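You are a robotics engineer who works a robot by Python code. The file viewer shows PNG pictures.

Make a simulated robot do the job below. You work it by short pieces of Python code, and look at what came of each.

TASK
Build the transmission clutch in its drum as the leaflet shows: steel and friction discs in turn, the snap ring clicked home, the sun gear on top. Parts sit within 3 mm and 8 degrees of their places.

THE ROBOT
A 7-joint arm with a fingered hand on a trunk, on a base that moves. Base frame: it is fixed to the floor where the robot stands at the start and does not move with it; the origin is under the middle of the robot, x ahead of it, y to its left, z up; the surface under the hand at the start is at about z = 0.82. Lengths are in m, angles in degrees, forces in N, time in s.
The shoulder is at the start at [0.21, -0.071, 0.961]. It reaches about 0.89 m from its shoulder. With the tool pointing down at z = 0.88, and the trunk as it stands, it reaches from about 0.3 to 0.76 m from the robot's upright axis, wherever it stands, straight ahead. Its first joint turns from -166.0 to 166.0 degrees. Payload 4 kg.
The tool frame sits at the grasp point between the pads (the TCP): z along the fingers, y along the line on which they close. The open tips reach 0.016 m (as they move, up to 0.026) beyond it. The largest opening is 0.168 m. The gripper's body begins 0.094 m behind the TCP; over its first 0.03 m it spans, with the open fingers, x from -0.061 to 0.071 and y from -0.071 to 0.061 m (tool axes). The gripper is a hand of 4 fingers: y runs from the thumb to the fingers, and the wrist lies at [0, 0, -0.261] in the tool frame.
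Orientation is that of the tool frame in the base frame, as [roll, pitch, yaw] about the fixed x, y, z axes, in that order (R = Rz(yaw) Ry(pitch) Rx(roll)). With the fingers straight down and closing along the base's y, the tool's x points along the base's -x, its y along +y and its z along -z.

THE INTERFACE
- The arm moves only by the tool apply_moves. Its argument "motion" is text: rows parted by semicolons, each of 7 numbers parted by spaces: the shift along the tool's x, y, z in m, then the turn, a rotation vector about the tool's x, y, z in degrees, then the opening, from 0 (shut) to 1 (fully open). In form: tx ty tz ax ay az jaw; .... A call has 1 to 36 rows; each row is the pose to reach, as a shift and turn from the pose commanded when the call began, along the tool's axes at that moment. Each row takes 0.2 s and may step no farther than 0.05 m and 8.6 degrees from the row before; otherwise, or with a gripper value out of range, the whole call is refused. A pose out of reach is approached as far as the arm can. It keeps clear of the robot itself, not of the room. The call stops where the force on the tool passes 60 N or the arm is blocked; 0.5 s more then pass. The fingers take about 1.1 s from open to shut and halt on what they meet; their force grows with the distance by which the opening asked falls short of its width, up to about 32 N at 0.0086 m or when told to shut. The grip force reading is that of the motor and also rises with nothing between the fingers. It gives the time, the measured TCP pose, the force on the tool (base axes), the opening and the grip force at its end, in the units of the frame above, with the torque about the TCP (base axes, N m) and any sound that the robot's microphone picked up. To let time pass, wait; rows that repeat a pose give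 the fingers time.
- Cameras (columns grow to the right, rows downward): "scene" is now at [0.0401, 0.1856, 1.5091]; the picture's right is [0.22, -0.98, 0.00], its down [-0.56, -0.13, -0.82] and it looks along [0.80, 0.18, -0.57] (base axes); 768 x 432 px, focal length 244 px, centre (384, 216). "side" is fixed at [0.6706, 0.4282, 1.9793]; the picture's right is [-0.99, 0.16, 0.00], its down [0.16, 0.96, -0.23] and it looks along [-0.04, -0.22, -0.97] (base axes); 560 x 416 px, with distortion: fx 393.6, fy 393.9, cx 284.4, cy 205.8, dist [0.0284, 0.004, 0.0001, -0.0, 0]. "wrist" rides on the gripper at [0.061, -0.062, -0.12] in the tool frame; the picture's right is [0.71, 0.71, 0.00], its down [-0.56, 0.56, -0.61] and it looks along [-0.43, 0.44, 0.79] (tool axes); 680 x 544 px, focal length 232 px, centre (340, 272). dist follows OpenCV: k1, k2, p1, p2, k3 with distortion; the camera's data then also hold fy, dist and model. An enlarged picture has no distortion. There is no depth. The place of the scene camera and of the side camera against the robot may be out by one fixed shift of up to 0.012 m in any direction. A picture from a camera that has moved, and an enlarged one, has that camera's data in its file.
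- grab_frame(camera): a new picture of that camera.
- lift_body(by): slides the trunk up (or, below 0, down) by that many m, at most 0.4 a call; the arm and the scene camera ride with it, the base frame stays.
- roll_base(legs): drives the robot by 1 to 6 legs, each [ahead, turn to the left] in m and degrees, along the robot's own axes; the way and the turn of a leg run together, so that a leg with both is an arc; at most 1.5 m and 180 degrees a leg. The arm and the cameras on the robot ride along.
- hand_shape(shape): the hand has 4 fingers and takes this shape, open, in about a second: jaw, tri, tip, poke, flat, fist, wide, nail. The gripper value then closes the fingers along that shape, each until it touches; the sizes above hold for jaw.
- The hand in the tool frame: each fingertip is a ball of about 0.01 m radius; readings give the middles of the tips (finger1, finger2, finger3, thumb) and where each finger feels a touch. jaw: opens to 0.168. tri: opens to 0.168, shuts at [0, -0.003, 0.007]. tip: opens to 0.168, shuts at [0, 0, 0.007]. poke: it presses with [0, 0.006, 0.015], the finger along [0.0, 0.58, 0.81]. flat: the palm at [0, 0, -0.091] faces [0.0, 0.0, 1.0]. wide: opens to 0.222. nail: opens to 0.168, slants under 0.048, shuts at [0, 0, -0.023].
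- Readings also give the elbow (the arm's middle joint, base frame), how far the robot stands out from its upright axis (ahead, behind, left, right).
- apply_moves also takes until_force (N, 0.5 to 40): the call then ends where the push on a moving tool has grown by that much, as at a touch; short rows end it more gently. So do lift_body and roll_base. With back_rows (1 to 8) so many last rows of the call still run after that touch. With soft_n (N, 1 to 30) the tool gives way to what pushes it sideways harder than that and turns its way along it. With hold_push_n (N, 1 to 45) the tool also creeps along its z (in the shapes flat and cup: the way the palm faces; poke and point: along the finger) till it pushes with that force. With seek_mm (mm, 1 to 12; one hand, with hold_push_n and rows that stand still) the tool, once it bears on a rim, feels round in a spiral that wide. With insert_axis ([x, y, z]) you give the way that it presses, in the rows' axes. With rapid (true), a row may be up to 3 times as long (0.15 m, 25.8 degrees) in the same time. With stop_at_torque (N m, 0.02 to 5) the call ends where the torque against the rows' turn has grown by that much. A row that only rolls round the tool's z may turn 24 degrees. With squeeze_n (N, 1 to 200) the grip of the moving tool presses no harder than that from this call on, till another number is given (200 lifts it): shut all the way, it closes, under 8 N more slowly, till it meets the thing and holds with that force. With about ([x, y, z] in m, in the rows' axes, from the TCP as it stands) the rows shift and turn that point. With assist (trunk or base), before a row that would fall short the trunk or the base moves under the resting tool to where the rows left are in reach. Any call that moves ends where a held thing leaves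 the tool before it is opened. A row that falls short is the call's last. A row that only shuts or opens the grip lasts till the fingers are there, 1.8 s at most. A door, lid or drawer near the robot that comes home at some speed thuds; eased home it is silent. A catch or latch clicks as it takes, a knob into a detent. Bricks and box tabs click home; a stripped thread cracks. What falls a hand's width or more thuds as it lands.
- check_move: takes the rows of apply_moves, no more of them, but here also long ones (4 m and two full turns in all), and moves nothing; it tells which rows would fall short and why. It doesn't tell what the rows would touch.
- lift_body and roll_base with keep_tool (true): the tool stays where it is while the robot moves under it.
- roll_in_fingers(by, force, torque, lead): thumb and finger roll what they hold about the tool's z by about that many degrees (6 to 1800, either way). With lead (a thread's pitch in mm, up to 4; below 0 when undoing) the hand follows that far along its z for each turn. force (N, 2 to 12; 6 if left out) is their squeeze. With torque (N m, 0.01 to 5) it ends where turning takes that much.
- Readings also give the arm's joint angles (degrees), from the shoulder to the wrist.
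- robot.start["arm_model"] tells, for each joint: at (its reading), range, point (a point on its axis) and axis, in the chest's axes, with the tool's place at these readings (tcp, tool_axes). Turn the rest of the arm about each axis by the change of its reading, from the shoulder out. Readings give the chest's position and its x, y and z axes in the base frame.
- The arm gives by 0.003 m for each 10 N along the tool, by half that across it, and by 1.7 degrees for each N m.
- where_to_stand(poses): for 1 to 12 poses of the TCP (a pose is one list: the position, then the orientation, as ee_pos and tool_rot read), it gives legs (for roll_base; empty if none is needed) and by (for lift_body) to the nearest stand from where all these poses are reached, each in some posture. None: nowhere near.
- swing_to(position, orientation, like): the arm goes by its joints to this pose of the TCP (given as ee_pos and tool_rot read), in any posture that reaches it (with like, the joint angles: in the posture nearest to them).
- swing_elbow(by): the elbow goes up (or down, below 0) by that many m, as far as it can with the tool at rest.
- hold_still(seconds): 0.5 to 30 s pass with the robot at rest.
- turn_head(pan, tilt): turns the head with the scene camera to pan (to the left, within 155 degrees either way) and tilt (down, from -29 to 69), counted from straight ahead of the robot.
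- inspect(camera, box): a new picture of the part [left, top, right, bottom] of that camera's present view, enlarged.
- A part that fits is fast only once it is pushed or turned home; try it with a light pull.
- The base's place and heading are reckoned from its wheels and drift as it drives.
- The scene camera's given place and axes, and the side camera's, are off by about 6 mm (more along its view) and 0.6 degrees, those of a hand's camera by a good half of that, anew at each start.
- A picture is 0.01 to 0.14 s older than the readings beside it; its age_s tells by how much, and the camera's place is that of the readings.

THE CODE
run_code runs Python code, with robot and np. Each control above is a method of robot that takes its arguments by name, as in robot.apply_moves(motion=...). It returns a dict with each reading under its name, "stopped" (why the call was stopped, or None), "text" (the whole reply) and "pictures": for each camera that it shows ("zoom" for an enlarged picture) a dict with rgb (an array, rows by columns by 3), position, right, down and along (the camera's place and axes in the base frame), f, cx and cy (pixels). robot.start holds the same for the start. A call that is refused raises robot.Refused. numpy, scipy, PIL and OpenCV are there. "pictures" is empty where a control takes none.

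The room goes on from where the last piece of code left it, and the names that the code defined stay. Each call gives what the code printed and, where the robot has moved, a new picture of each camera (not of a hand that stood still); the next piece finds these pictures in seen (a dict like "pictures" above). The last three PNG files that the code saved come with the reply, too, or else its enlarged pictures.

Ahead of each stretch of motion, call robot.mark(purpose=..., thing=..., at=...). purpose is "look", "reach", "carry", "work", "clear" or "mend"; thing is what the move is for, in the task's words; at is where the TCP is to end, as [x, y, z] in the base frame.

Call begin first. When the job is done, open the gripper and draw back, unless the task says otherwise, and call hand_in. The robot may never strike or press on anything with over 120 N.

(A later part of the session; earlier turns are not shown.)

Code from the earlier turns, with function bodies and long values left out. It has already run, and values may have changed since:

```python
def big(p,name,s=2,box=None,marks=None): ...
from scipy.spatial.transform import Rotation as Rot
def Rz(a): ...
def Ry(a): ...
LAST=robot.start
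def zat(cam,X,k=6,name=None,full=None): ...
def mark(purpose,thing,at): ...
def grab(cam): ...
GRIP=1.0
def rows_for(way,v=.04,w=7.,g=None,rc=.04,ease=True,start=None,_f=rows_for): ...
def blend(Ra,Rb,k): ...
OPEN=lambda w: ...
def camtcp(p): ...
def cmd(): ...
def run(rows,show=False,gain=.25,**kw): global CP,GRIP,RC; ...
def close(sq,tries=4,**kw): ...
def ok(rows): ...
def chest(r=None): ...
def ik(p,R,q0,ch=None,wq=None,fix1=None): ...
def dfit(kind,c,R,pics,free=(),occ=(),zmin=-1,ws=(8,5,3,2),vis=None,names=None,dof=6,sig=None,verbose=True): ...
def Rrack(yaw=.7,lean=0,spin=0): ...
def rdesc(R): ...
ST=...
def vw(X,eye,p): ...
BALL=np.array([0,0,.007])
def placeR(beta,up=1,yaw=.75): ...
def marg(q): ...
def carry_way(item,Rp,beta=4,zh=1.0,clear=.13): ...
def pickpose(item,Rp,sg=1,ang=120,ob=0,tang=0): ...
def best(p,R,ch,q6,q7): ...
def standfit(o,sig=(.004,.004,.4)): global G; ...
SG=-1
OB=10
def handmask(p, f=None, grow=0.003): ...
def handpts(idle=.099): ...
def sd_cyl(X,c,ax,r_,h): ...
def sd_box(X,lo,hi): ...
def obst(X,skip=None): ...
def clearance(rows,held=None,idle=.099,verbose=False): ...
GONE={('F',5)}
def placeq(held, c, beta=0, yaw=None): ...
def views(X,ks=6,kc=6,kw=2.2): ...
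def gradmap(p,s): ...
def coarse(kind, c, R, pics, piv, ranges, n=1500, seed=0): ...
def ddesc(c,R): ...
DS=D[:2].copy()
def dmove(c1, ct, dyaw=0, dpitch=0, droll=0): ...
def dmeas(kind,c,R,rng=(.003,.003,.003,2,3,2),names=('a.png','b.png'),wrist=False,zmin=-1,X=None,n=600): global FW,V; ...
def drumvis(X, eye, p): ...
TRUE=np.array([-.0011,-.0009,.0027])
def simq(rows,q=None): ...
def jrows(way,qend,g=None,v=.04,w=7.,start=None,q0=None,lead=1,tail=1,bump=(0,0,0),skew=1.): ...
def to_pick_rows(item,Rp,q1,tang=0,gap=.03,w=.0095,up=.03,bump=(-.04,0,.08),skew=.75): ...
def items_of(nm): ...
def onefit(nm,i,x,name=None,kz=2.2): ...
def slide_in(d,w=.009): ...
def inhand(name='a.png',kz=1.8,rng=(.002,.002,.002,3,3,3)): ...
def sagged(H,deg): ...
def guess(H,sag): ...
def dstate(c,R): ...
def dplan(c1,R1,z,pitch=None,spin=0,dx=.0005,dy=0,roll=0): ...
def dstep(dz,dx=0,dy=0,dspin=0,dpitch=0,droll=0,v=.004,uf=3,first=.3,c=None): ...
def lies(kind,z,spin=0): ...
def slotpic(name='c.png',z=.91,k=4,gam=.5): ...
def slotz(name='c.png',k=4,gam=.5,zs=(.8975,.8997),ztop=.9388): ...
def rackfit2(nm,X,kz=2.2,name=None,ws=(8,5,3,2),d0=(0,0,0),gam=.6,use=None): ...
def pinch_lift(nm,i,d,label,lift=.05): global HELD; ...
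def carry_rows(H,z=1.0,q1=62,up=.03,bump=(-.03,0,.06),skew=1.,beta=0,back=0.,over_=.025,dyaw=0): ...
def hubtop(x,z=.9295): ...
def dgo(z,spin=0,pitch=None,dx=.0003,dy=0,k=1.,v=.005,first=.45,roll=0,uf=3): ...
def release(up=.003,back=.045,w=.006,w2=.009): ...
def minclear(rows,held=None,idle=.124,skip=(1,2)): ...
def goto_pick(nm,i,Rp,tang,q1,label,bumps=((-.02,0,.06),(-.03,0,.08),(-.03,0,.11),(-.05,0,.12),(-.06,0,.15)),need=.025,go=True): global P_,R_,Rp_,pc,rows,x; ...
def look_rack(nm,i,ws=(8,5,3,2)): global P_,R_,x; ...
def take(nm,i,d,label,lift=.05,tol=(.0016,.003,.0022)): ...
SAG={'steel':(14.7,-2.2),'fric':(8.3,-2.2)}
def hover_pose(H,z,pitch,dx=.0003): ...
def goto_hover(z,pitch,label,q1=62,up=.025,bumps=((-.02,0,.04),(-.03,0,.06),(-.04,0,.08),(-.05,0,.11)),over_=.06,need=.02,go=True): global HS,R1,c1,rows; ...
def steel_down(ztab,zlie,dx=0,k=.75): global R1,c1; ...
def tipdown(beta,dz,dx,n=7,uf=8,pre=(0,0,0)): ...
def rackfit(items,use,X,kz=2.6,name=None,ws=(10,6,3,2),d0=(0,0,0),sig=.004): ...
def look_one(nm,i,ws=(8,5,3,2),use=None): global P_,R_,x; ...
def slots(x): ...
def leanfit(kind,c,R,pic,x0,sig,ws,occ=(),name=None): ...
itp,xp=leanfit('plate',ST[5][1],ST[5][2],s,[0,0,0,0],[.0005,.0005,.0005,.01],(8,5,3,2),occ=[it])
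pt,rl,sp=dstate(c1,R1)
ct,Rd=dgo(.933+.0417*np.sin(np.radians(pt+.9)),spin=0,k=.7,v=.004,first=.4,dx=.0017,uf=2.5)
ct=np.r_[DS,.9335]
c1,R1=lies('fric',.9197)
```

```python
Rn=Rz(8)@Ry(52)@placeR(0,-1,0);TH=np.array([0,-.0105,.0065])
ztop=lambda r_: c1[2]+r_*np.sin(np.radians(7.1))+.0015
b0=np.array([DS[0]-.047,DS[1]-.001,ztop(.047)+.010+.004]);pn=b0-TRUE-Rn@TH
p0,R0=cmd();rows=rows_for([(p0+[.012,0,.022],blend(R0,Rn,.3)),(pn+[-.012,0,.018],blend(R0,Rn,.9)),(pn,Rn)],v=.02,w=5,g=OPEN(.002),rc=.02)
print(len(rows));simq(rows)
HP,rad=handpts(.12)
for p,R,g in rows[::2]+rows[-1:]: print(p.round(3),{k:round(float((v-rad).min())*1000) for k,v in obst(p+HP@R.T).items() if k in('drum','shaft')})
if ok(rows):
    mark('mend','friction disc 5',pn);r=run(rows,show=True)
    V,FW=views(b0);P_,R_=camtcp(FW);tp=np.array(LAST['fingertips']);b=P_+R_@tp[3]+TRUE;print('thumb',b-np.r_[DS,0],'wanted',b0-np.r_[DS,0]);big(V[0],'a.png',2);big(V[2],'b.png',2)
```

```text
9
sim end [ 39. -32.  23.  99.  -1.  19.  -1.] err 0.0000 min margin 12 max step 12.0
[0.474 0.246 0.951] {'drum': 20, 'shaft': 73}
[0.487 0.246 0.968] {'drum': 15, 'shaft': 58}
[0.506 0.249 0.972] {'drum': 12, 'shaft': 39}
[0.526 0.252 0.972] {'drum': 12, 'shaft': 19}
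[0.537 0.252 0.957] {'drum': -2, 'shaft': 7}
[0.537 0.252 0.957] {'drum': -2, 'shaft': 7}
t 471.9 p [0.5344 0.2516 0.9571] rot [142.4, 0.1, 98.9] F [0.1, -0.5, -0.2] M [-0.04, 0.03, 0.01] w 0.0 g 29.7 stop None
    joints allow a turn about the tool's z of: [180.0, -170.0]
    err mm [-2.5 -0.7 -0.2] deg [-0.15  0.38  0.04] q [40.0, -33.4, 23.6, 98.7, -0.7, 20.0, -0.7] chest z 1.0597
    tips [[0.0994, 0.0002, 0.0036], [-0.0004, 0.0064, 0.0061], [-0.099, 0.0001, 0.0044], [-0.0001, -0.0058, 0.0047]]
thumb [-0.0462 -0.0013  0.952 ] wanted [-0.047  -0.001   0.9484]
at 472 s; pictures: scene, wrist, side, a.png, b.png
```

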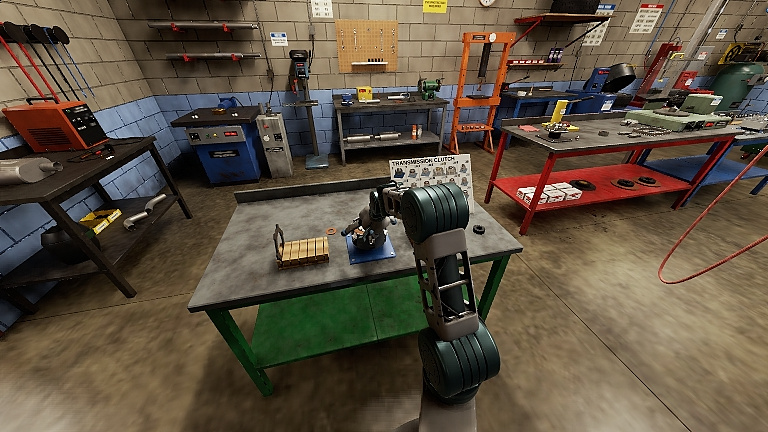

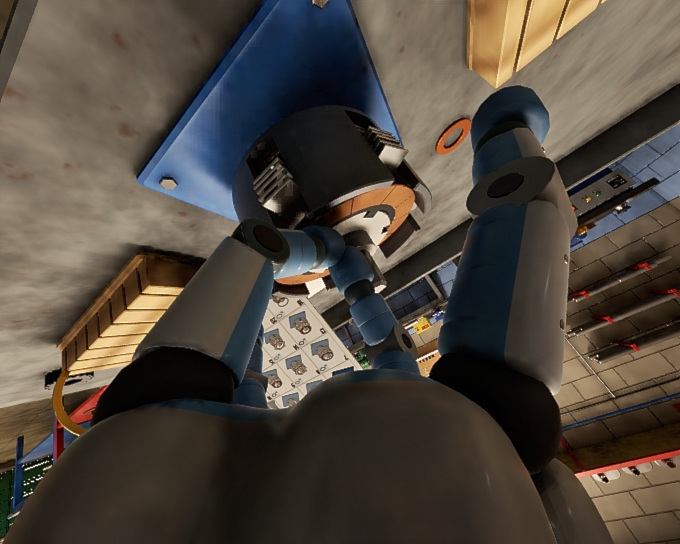

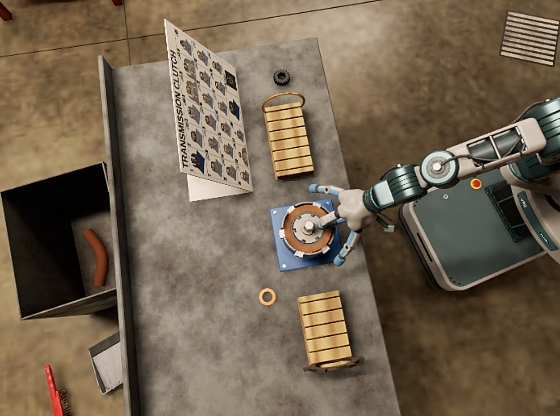

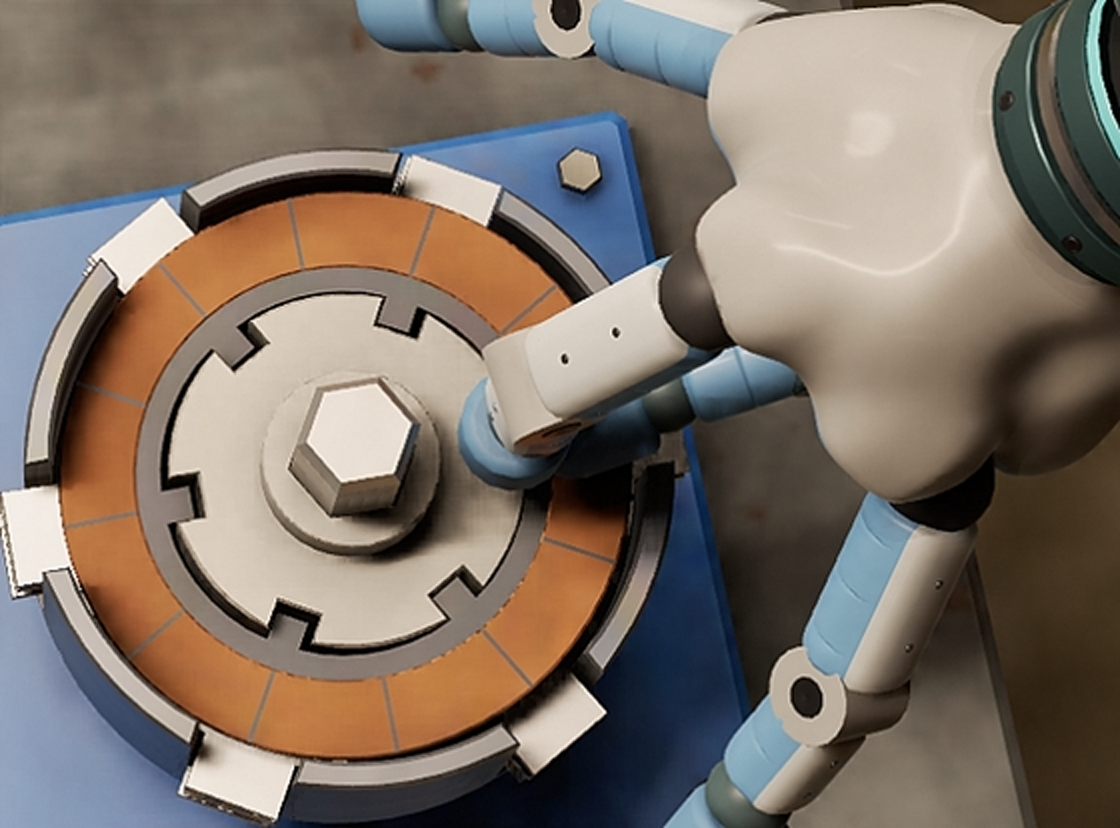

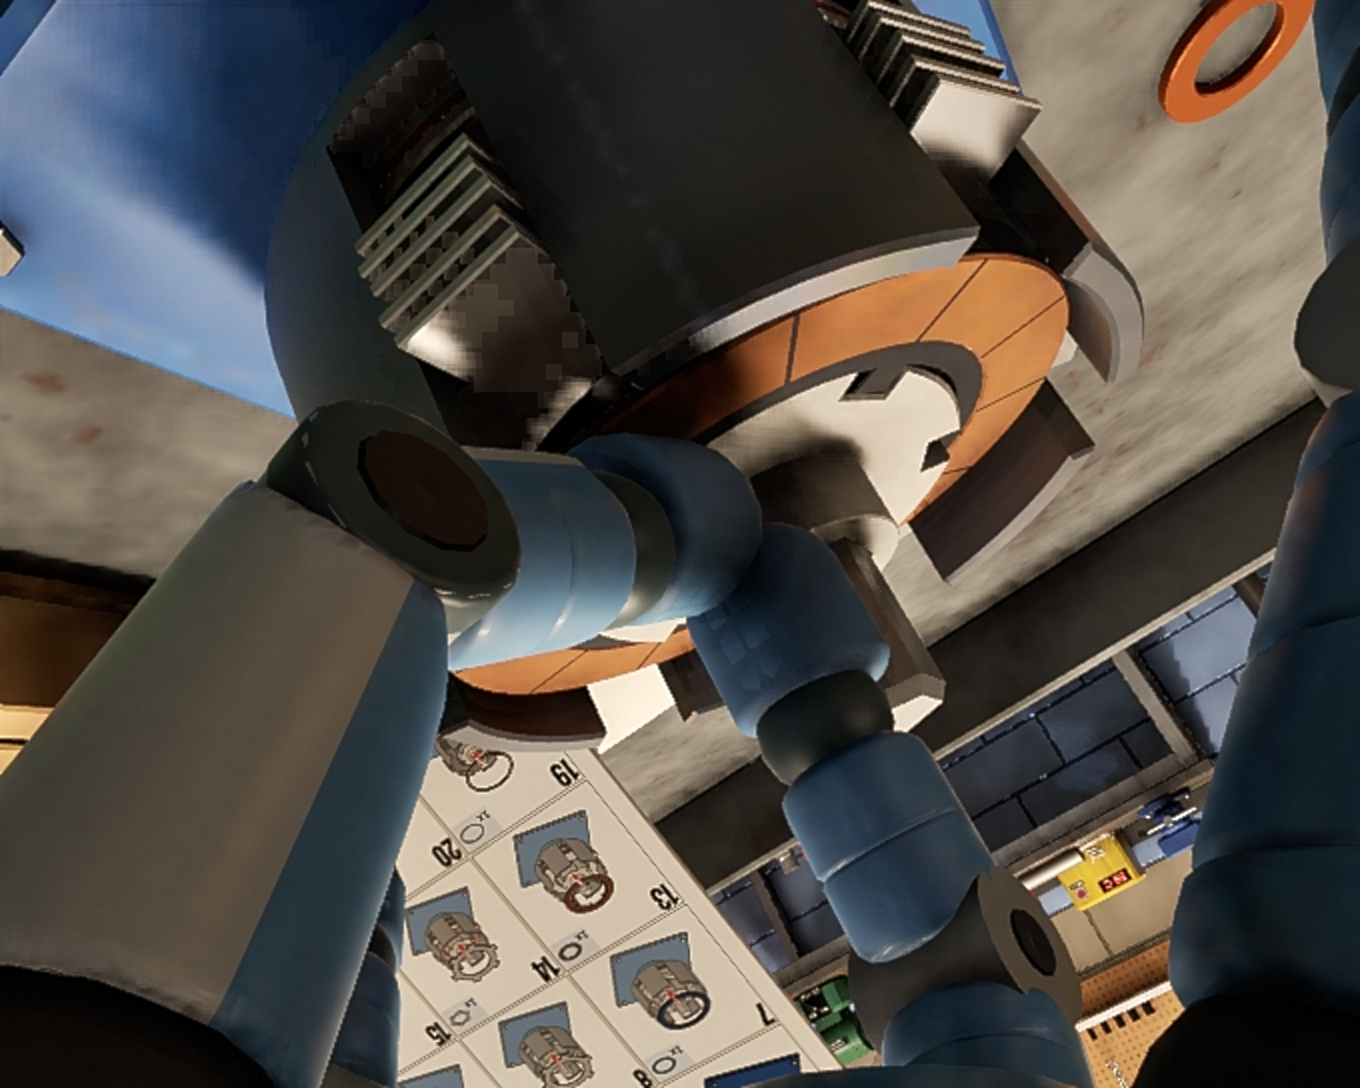

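```python
p0,R0=cmd();pts=[(0,0,-.002),(-.0005,0,-.004),(-.003,.0002,-.0052),(-.006,.0005,-.0065),(-.009,.0008,-.0078),(-.012,.001,-.009),(-.0145,.0012,-.010)]
r=run([(p0+np.array(a),R0,GRIP) for a in pts],until_force=3)
V,FW=views(np.r_[DS,.92]);c,R,_=dfit('fric',np.r_[DS,.9197],Rz(.75),V[:2],ws=(5,3,2),vis=drumvis,names=('a.png',));print(ddesc(c,R));big(V[2],'b.png',2)
```

```text
t 473.8 p [0.5227 0.2532 0.9468] rot [142.3, 0.0, 98.8] F [0.1, -0.5, 0.7] M [0.0, 0.01, -0.02] w 0.0 g 30.2 stop None
    joints allow a turn about the tool's z of: [180.0, -170.0]
    err mm [ 1.  -0.2 -0.5] deg [-0.    0.2  -0.07] q [40.7, -34.7, 22.0, 103.2, -0.2, 17.0, -0.3] chest z 1.0597
n [99, 22] med 0.47
centre-drum mm [-0.1  1.1] z 0.9201 pitch(far down) 0.1 roll(left down) 1.3 spin 0.9
at 474 s; pictures: scene, wrist, side, a.png, b.png
```

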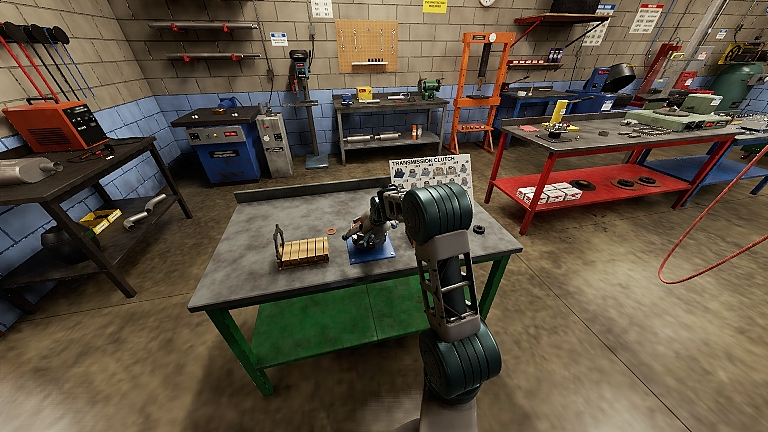

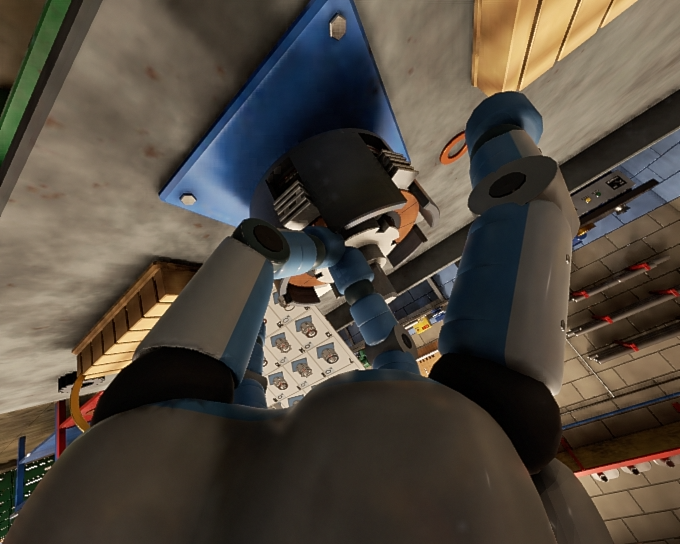

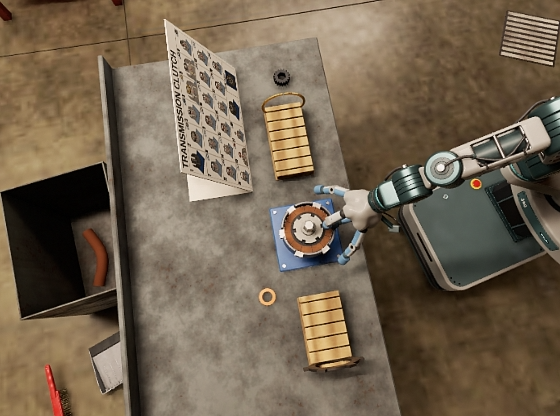

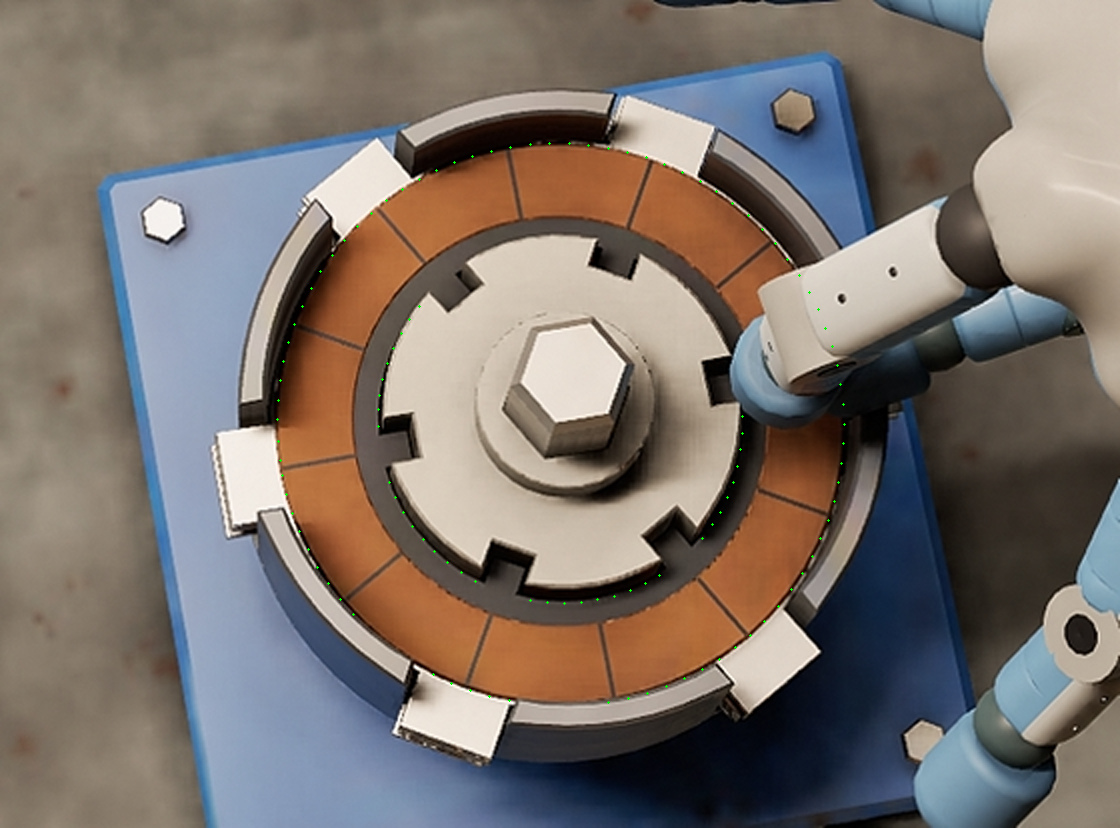

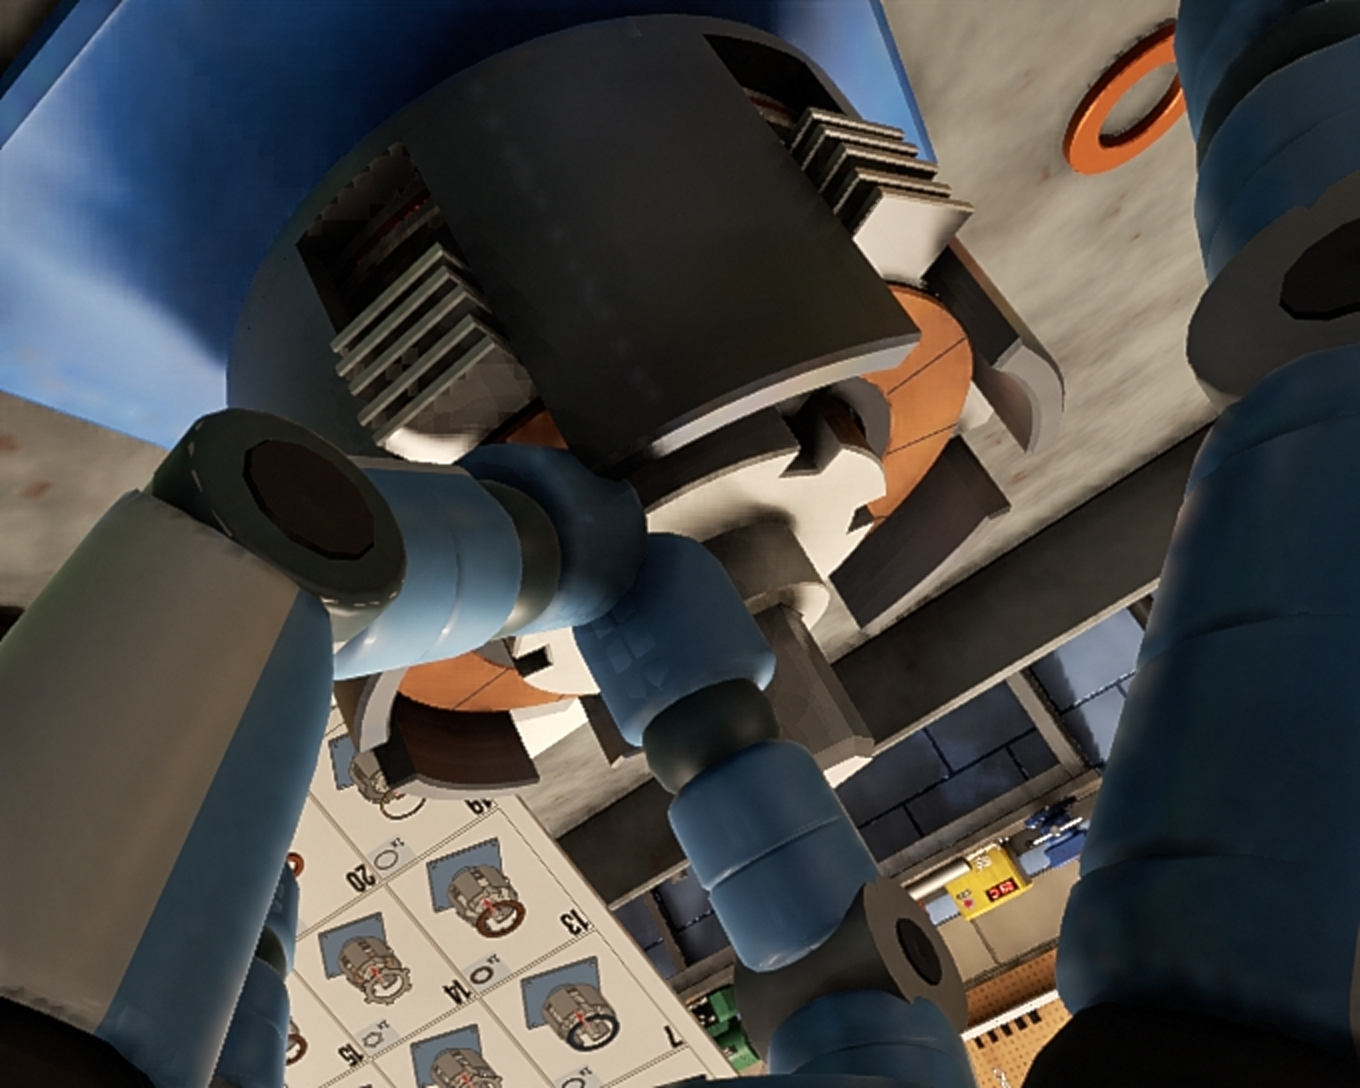

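```python
it=ST[5];its=[it[0],itp[1]+[.003,-.001,.003],it[2]]
pc,Rp_=pickpose(its,.066,SG,ob=OB);p0,R0=cmd()
for q1,b in ((-5,(-.02,0,.05)),(-12,(-.02,0,.05)),(5,(-.02,0,.05))):
    rows,pc,Rp_=to_pick_rows(its,.066,q1,tang=0,w=.017,up=.035,bump=b);print(q1,len(rows),round(minclear(rows),3));Q=simq(rows)
print(ok(rows))
H=['plate',Rp_.T@(its[1]-pc),Rp_.T@it[2]];SAG['plate']=(25,-2.2)
ph,Rh,Hs=hover_pose(H,1.005,13,dx=0);print(ph)
st=(pc+[0,0,.055],Rp_);qs,_=ik(*st,Q[-1],chest());print(qs.round())
rw=jrows([(st[0]+[0,0,.02],Rp_),(ph+[0,0,.05],Rh),(ph,Rh)],[70,-55,50,110,-25,-70,-25],g=0.,bump=(-.03,0,.06),v=.03,w=5.,start=st,q0=qs)
Q2=simq(rw,qs)
for p,R,g in rw[::2]:
    t=R.T@np.cross(R@(H[1]-BALL),[0,0,-4.3]);print(p.round(3),'sag %.2f twist %.2f'%(t[0],t[1]))
```

```text
-5 17 0.036
sim end [ -1. -31.  40.  67.  34.  37. 105.] err 0.0000 min margin 45 max step 8.0
-12 17 0.036
sim end [ -1. -31.  40.  67.  34.  37. 105.] err 0.0000 min margin 45 max step 8.0
5 17 0.036
sim end [ -1. -31.  40.  67.  34.  37. 105.] err 0.0000 min margin 45 max step 8.0
True
[0.5087 0.2503 1.0164]
[ -5. -24.  42.  56.  36.  43.  98.]
sim end [ 76. -73.  47. 110. -12. -79. -14.] err 0.0000 min margin 30 max step 7.0
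[0.54  0.601 1.039] sag 0.00 twist -0.14
[0.56  0.579 1.053] sag 0.03 twist -0.16
[0.579 0.556 1.062] sag 0.06 twist -0.17
[0.594 0.534 1.07 ] sag 0.09 twist -0.17
[0.605 0.513 1.077] sag 0.13 twist -0.17
[0.612 0.491 1.083] sag 0.16 twist -0.16
[0.615 0.469 1.086] sag 0.19 twist -0.15
[0.613 0.445 1.088] sag 0.22 twist -0.13
[0.606 0.418 1.086] sag 0.24 twist -0.11
[0.593 0.388 1.083] sag 0.26 twist -0.08
[0.573 0.351 1.078] sag 0.27 twist -0.05
[0.547 0.308 1.072] sag 0.28 twist -0.03
[0.515 0.26  1.066] sag 0.27 twist -0.00
[0.509 0.25  1.025] sag 0.27 twist 0.00
at 474 s; pictures: scene, wrist, side
```

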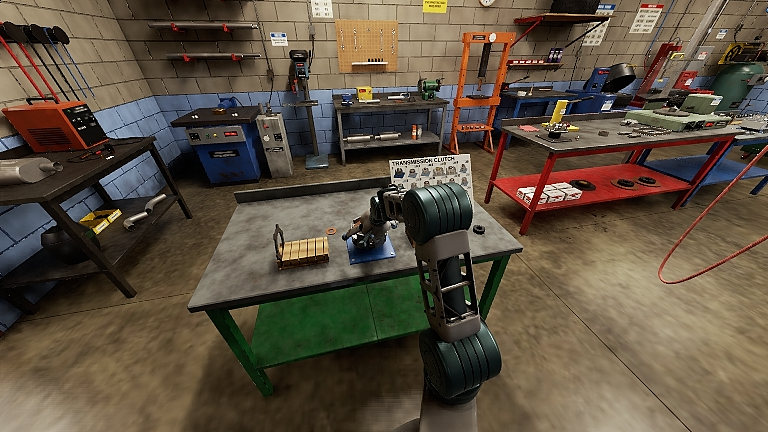

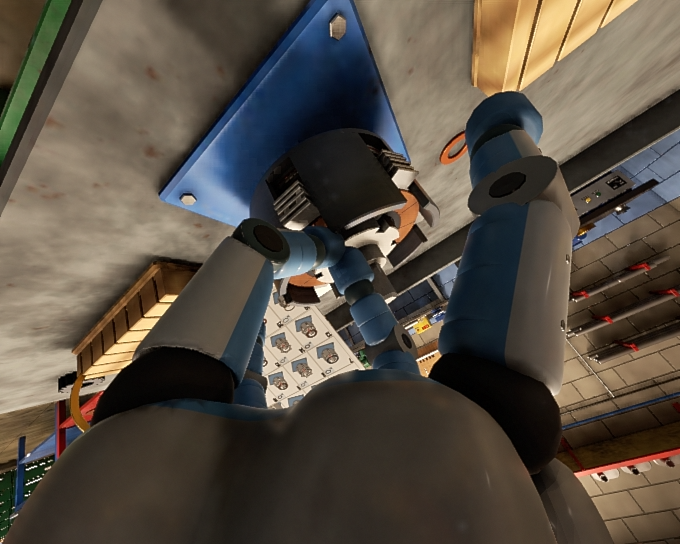

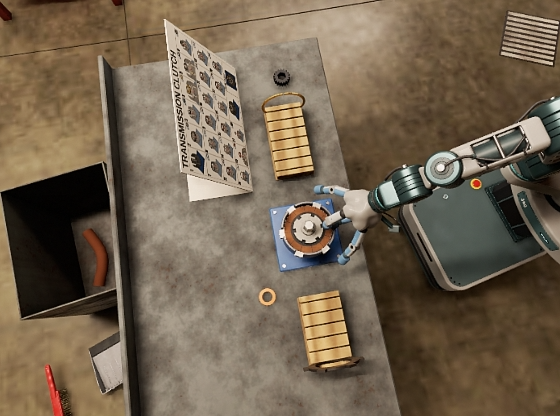

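```python
import inspect
s=grab('side');big(s,'a.png',2)
s2=grab('scene');big(s2,'b.png',1.5)
```

```text
at 474 s; pictures: a.png, b.png
```

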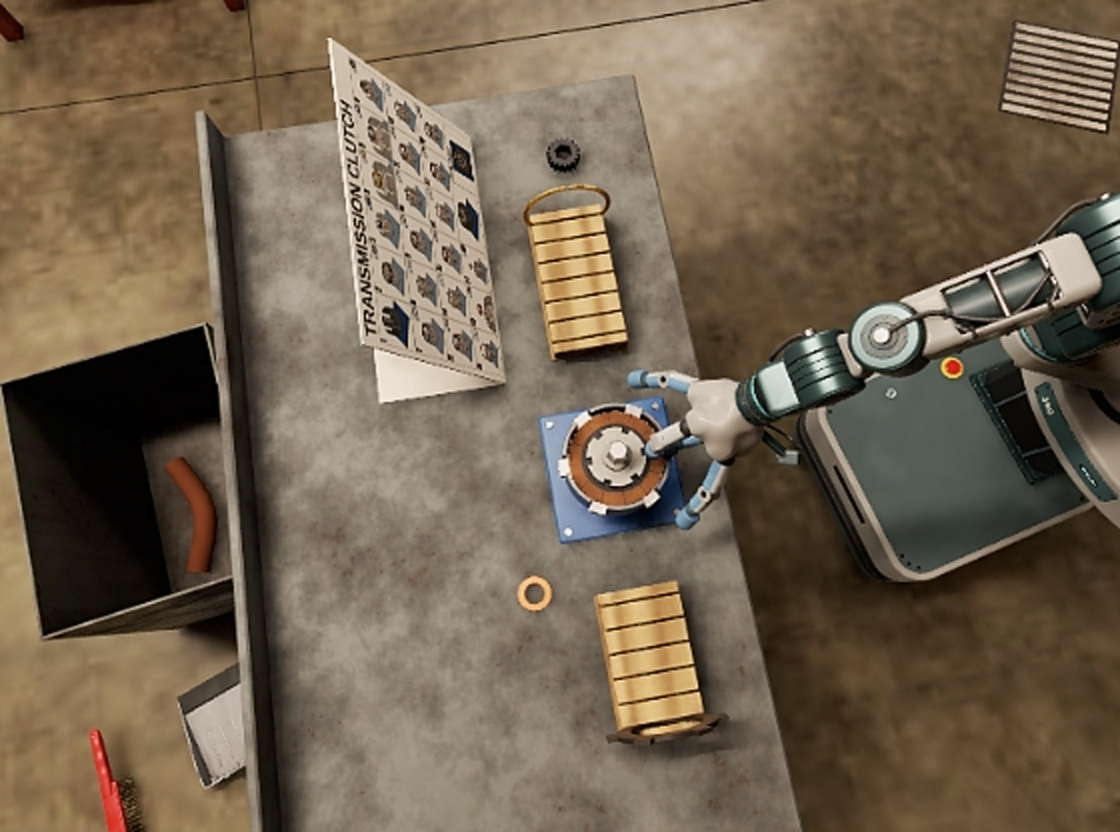

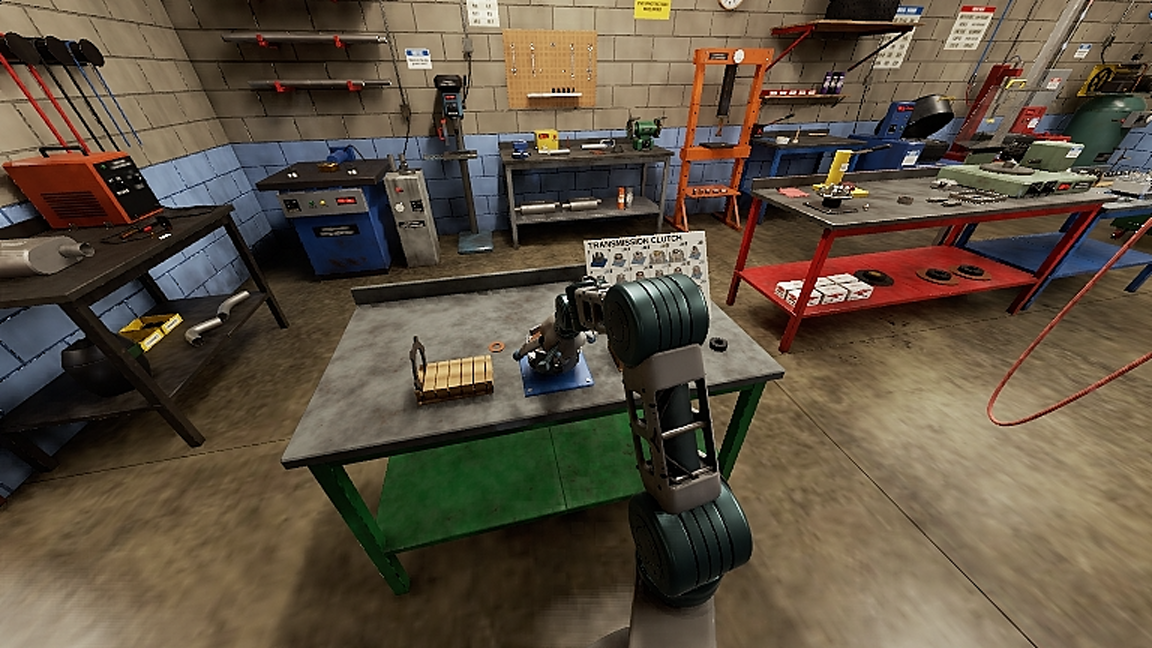

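```python
its=['plate',itp[1]+[.003,-.001,.003],ST[5][2]]
rows,pc,Rp_=to_pick_rows(its,.066,5,tang=0,w=.017,up=.035,bump=(-.02,0,.05))
print(minclear(rows),len(rows));simq(rows)
if minclear(rows)>.025 and ok(rows):
    mark('reach','end plate',pc);run(rows)
    f=grab('wrist');w=handmask(zat('wrist',itp[1]+[-.005,0,.03],2.2,full=f),f)
    itw,xx=leanfit('plate',itp[1],ST[5][2],w,[.004,0,.004,0],[.004,.004,.004,.002],(20,12,8,5,3,2),name='a.png')
    P_,R_=camtcp(f);pt_,Rt_=pickpose(itw,.066,SG,ob=OB);print('target in tool',(R_.T@(pt_-P_)*1000).round(1),np.degrees(Rot.from_matrix(R_.T@Rt_).as_rotvec()).round(1))
```

```text
0.035866902176038246 17
sim end [ -1. -31.  40.  67.  34.  37. 105.] err 0.0000 min margin 45 max step 8.0
t 477.7 p [0.5221 0.6015 0.9902] rot [179.9, -40.2, 1.4] F [-0.3, 0.9, 0.1] M [0.04, -0.02, 0.0] w 0.0163 g 0.0 stop None
    joints allow a turn about the tool's z of: [70.0, -270.0]
    err mm [ 2.1  0.6 -1.8] deg [-0.07 -0.2  -0.33] q [-0.4, -31.6, 40.5, 67.1, 34.4, 36.3, 105.2] chest z 1.0624
n [87] med 0.53
[ 3.4 -2.9  4.1] lean -0.9
target in tool [-0.6 -0.9 27.2] [-0.5 -0.2 -0.8]
at 478 s; pictures: scene, wrist, side, a.png
```

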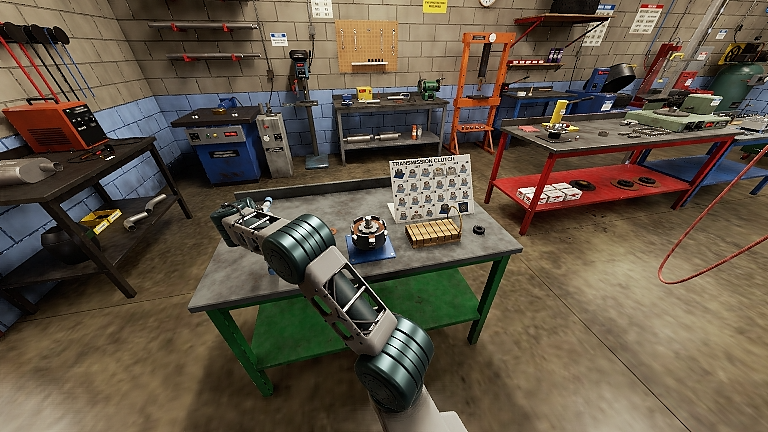

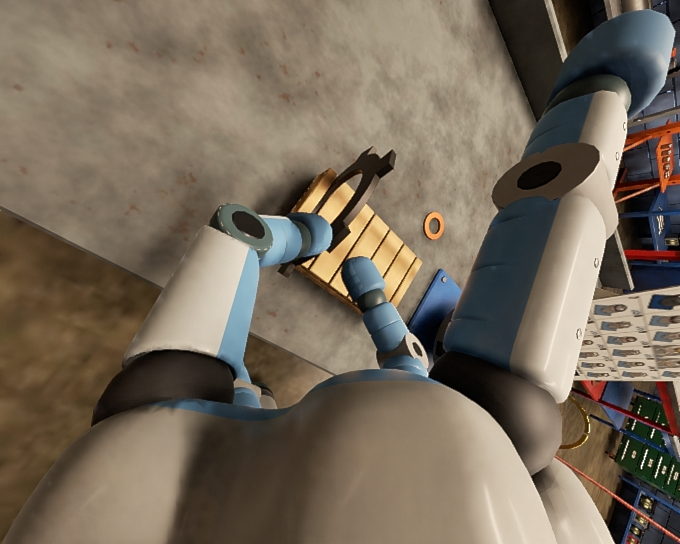

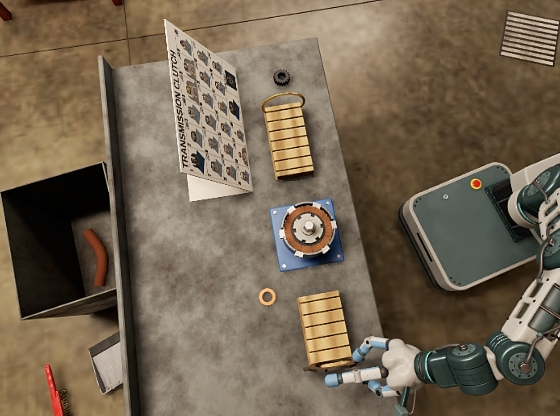

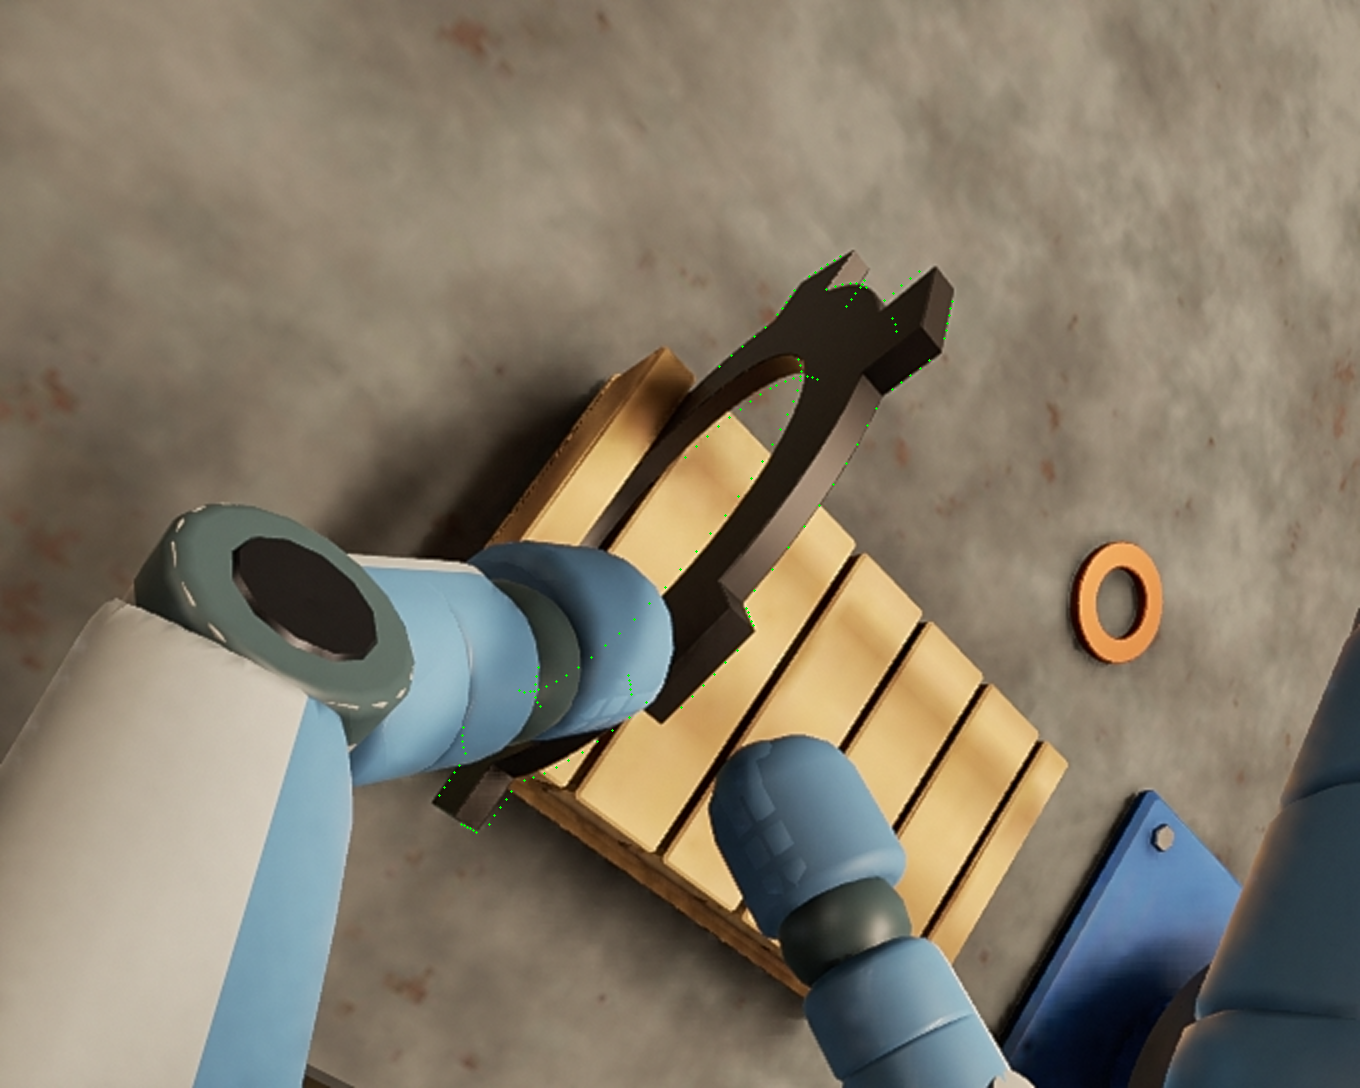

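```python
d=R_.T@(pt_-P_)
r=slide_in(d*[.8,.7,1]+[0,0,-.0003],w=.017)
f=grab('wrist');w=handmask(zat('wrist',itp[1]+[-.005,0,.03],2.0,full=f),f)
itw,xx=leanfit('plate',itp[1],ST[5][2],w,xx,[.003,.003,.003,.001],(8,5,3,2),name='a.png')
P_,R_=camtcp(f);pt_,Rt_=pickpose(itw,.066,SG,ob=OB);print('target in tool',(R_.T@(pt_-P_)*1000).round(1),np.degrees(Rot.from_matrix(R_.T@Rt_).as_rotvec()).round(1))
```

```text
t 479.3 p [0.5402 0.603  0.9703] rot [179.9, -40.2, 1.5] F [-0.9, 0.2, 0.1] M [0.02, -0.02, -0.01] w 0.0163 g 0.1 stop None
    joints allow a turn about the tool's z of: [70.0, -270.0]
    err mm [0.9 1.4 0.4] deg [-0.05 -0.    0.11] q [-1.0, -29.2, 44.8, 63.4, 32.8, 35.3, 105.1] chest z 1.0624
    tips [[0.1236, -0.0001, -0.012], [0.0003, 0.0175, 0.007], [-0.1235, -0.0009, -0.0128], [-0.0007, -0.0175, 0.0073]]
n [93] med 0.57
[ 3.3 -1.5  3.2] lean -0.8
target in tool [-1.4 -0.   1.9] [-0.4 -0.1 -0.6]
at 479 s; pictures: scene, wrist, side, a.png
```

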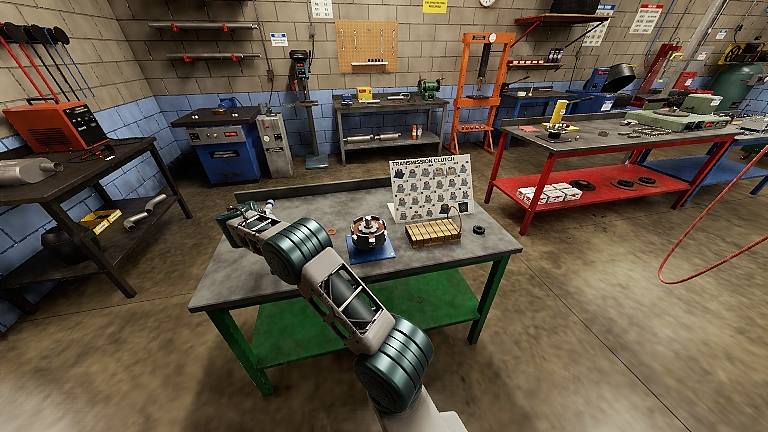

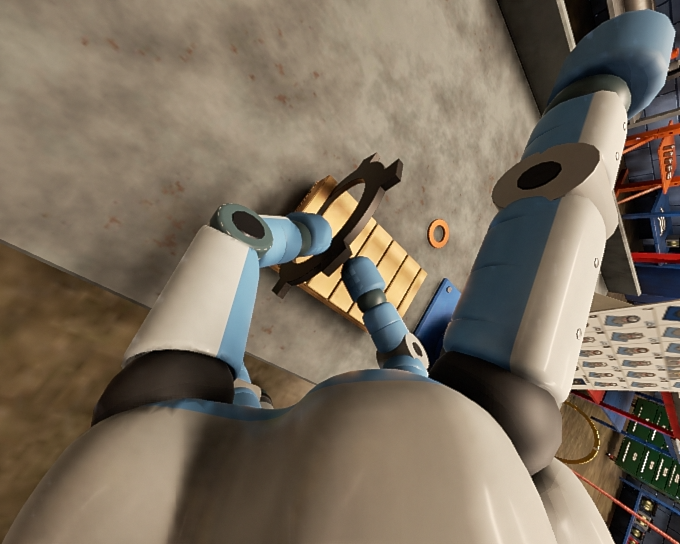

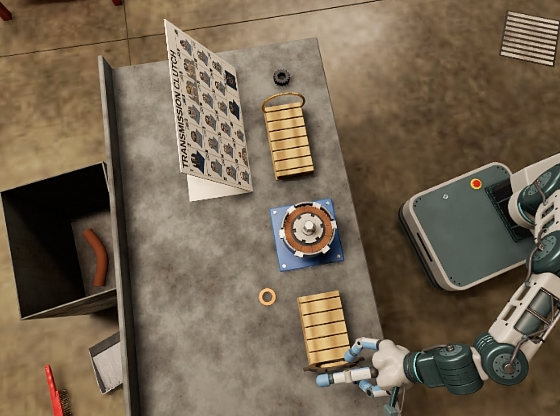

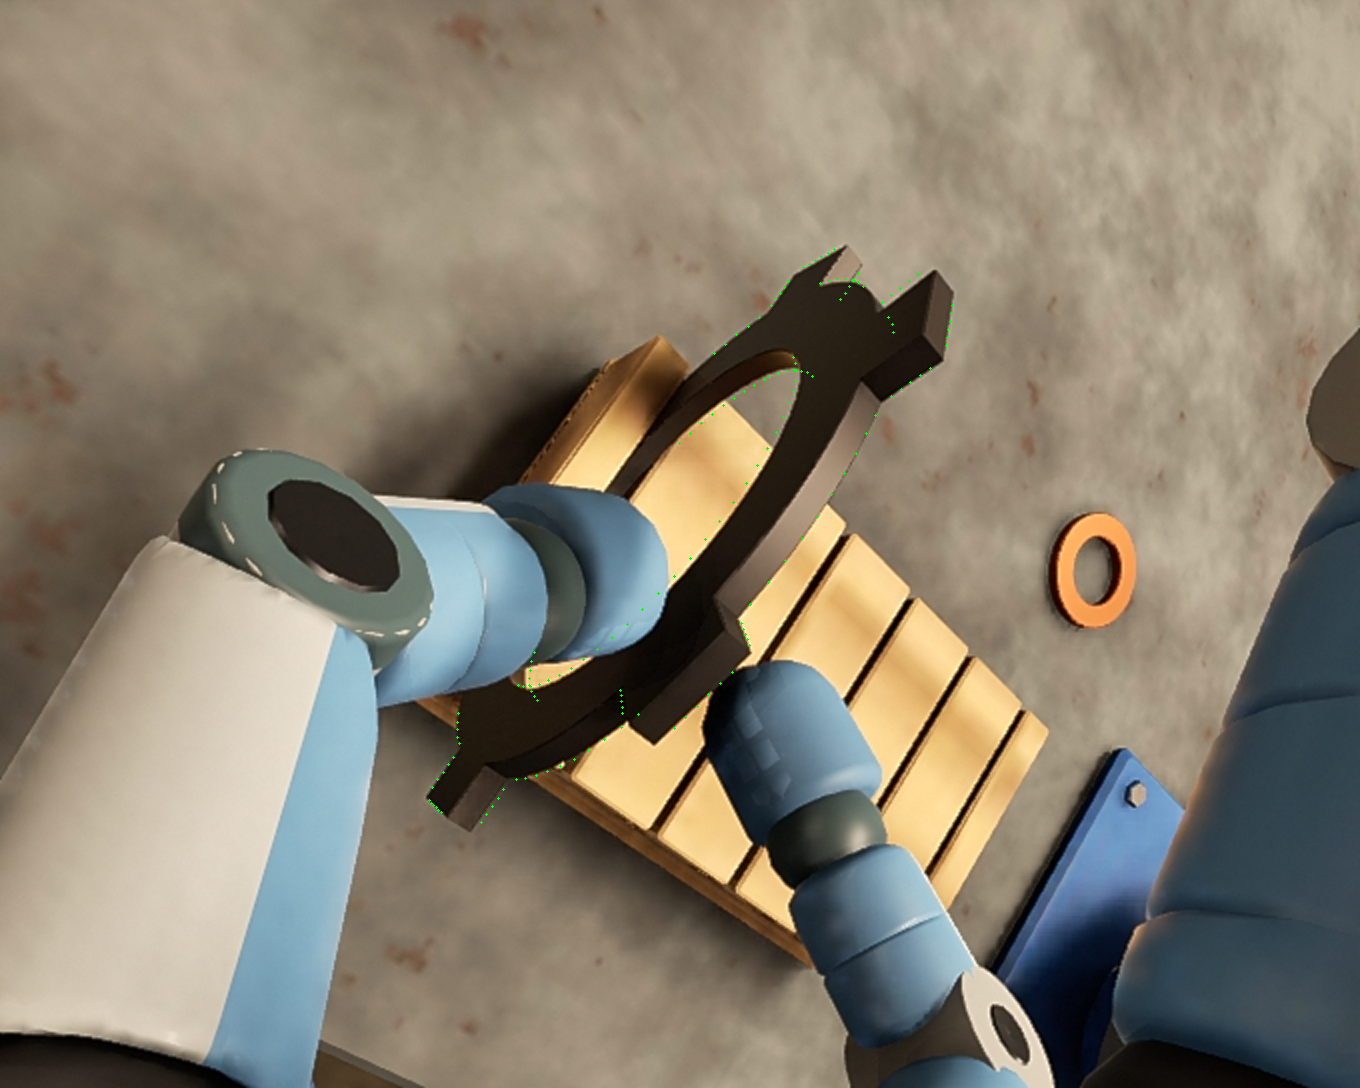

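```python
d=R_.T@(pt_-P_);p0,R0=cmd();run([(p0+R0@(d*.8),R0,OPEN(.017))])
r=close(200 if False else 32);f=grab('wrist');P_,R_=camtcp(f)
HELD=['plate',R_.T@(itw[1]-P_)*[1,0,1],Rt_.T@itw[2]];GONE.add(('S',5));print('held centre',(HELD[1]*1000).round(1))
mark('carry','end plate',[DS[0]-.07,DS[1],.99]);p0,R0=cmd()
r=run(rows_for([(p0+[0,0,.008],R0),(p0+[0,0,.016],R0)],v=.006,g=0.),show=True)
h=inhand(rng=(.002,.002,.002,3,3,3))
```

```text
t 479.9 p [0.539  0.6015 0.9694] rot [179.9, -40.2, 1.6] F [0.5, 0.1, -0.1] M [-0.05, 0.0, 0.05] w 0.0163 g 0.1 stop None
    joints allow a turn about the tool's z of: [70.0, -270.0]
    err mm [-0.7 -0.6  1.3] deg [-0.04 -0.    0.18] q [-0.7, -29.5, 44.7, 64.1, 32.6, 34.9, 105.4] chest z 1.0624
t 482.2 p [0.539  0.6017 0.9697] rot [179.8, -40.0, 1.4] F [0.3, 0.2, -0.2] M [-0.04, -0.01, -0.02] w 0.0024 g 31.9 stop None
    mean force: [0.3, -0.04, 0.11]
    touch: [-, [-0.0008, 0.0028, 0.0066], -, [0.0, -0.0029, 0.005]]
    joints allow a turn about the tool's z of: [70.0, -270.0]
    err mm [-0.5 -0.2  1.3] deg [-0.11  0.2  -0.13] q [-0.8, -29.4, 44.7, 64.0, 32.7, 35.0, 105.4] chest z 1.0624
    tips [[0.0989, -0.0001, 0.0041], [0.0, 0.0086, 0.006], [-0.0991, 0.0005, 0.0042], [-0.0005, -0.0091, 0.0046]]
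held centre [-11.1  -0.   73.6]
t 483.6 p [0.5374 0.6006 0.9865] rot [179.8, -40.0, 1.5] F [-0.4, 0.2, -5.2] M [-0.01, 0.11, -0.02] w 0.0024 g 31.5 stop None
    touch: [-, [0.0008, 0.0028, 0.0058], -, [-0.0001, -0.0033, 0.0065]]
    joints allow a turn about the tool's z of: [70.0, -270.0]
    err mm [-2.  -1.2  1.8] deg [-0.08  0.15  0.  ] q [-1.6, -28.3, 43.7, 62.3, 33.5, 37.3, 103.6] chest z 1.0624
    tips [[0.0976, -0.0012, 0.0044], [0.0, 0.0086, 0.006], [-0.0973, 0.0005, 0.0054], [0.0003, -0.008, 0.0051]]
n [58] med 0.53
in hand [-12.1  -2.8  62.7] turn [-1.7 -6.  -3.1]
at 484 s; pictures: scene, wrist, side, a.png
```

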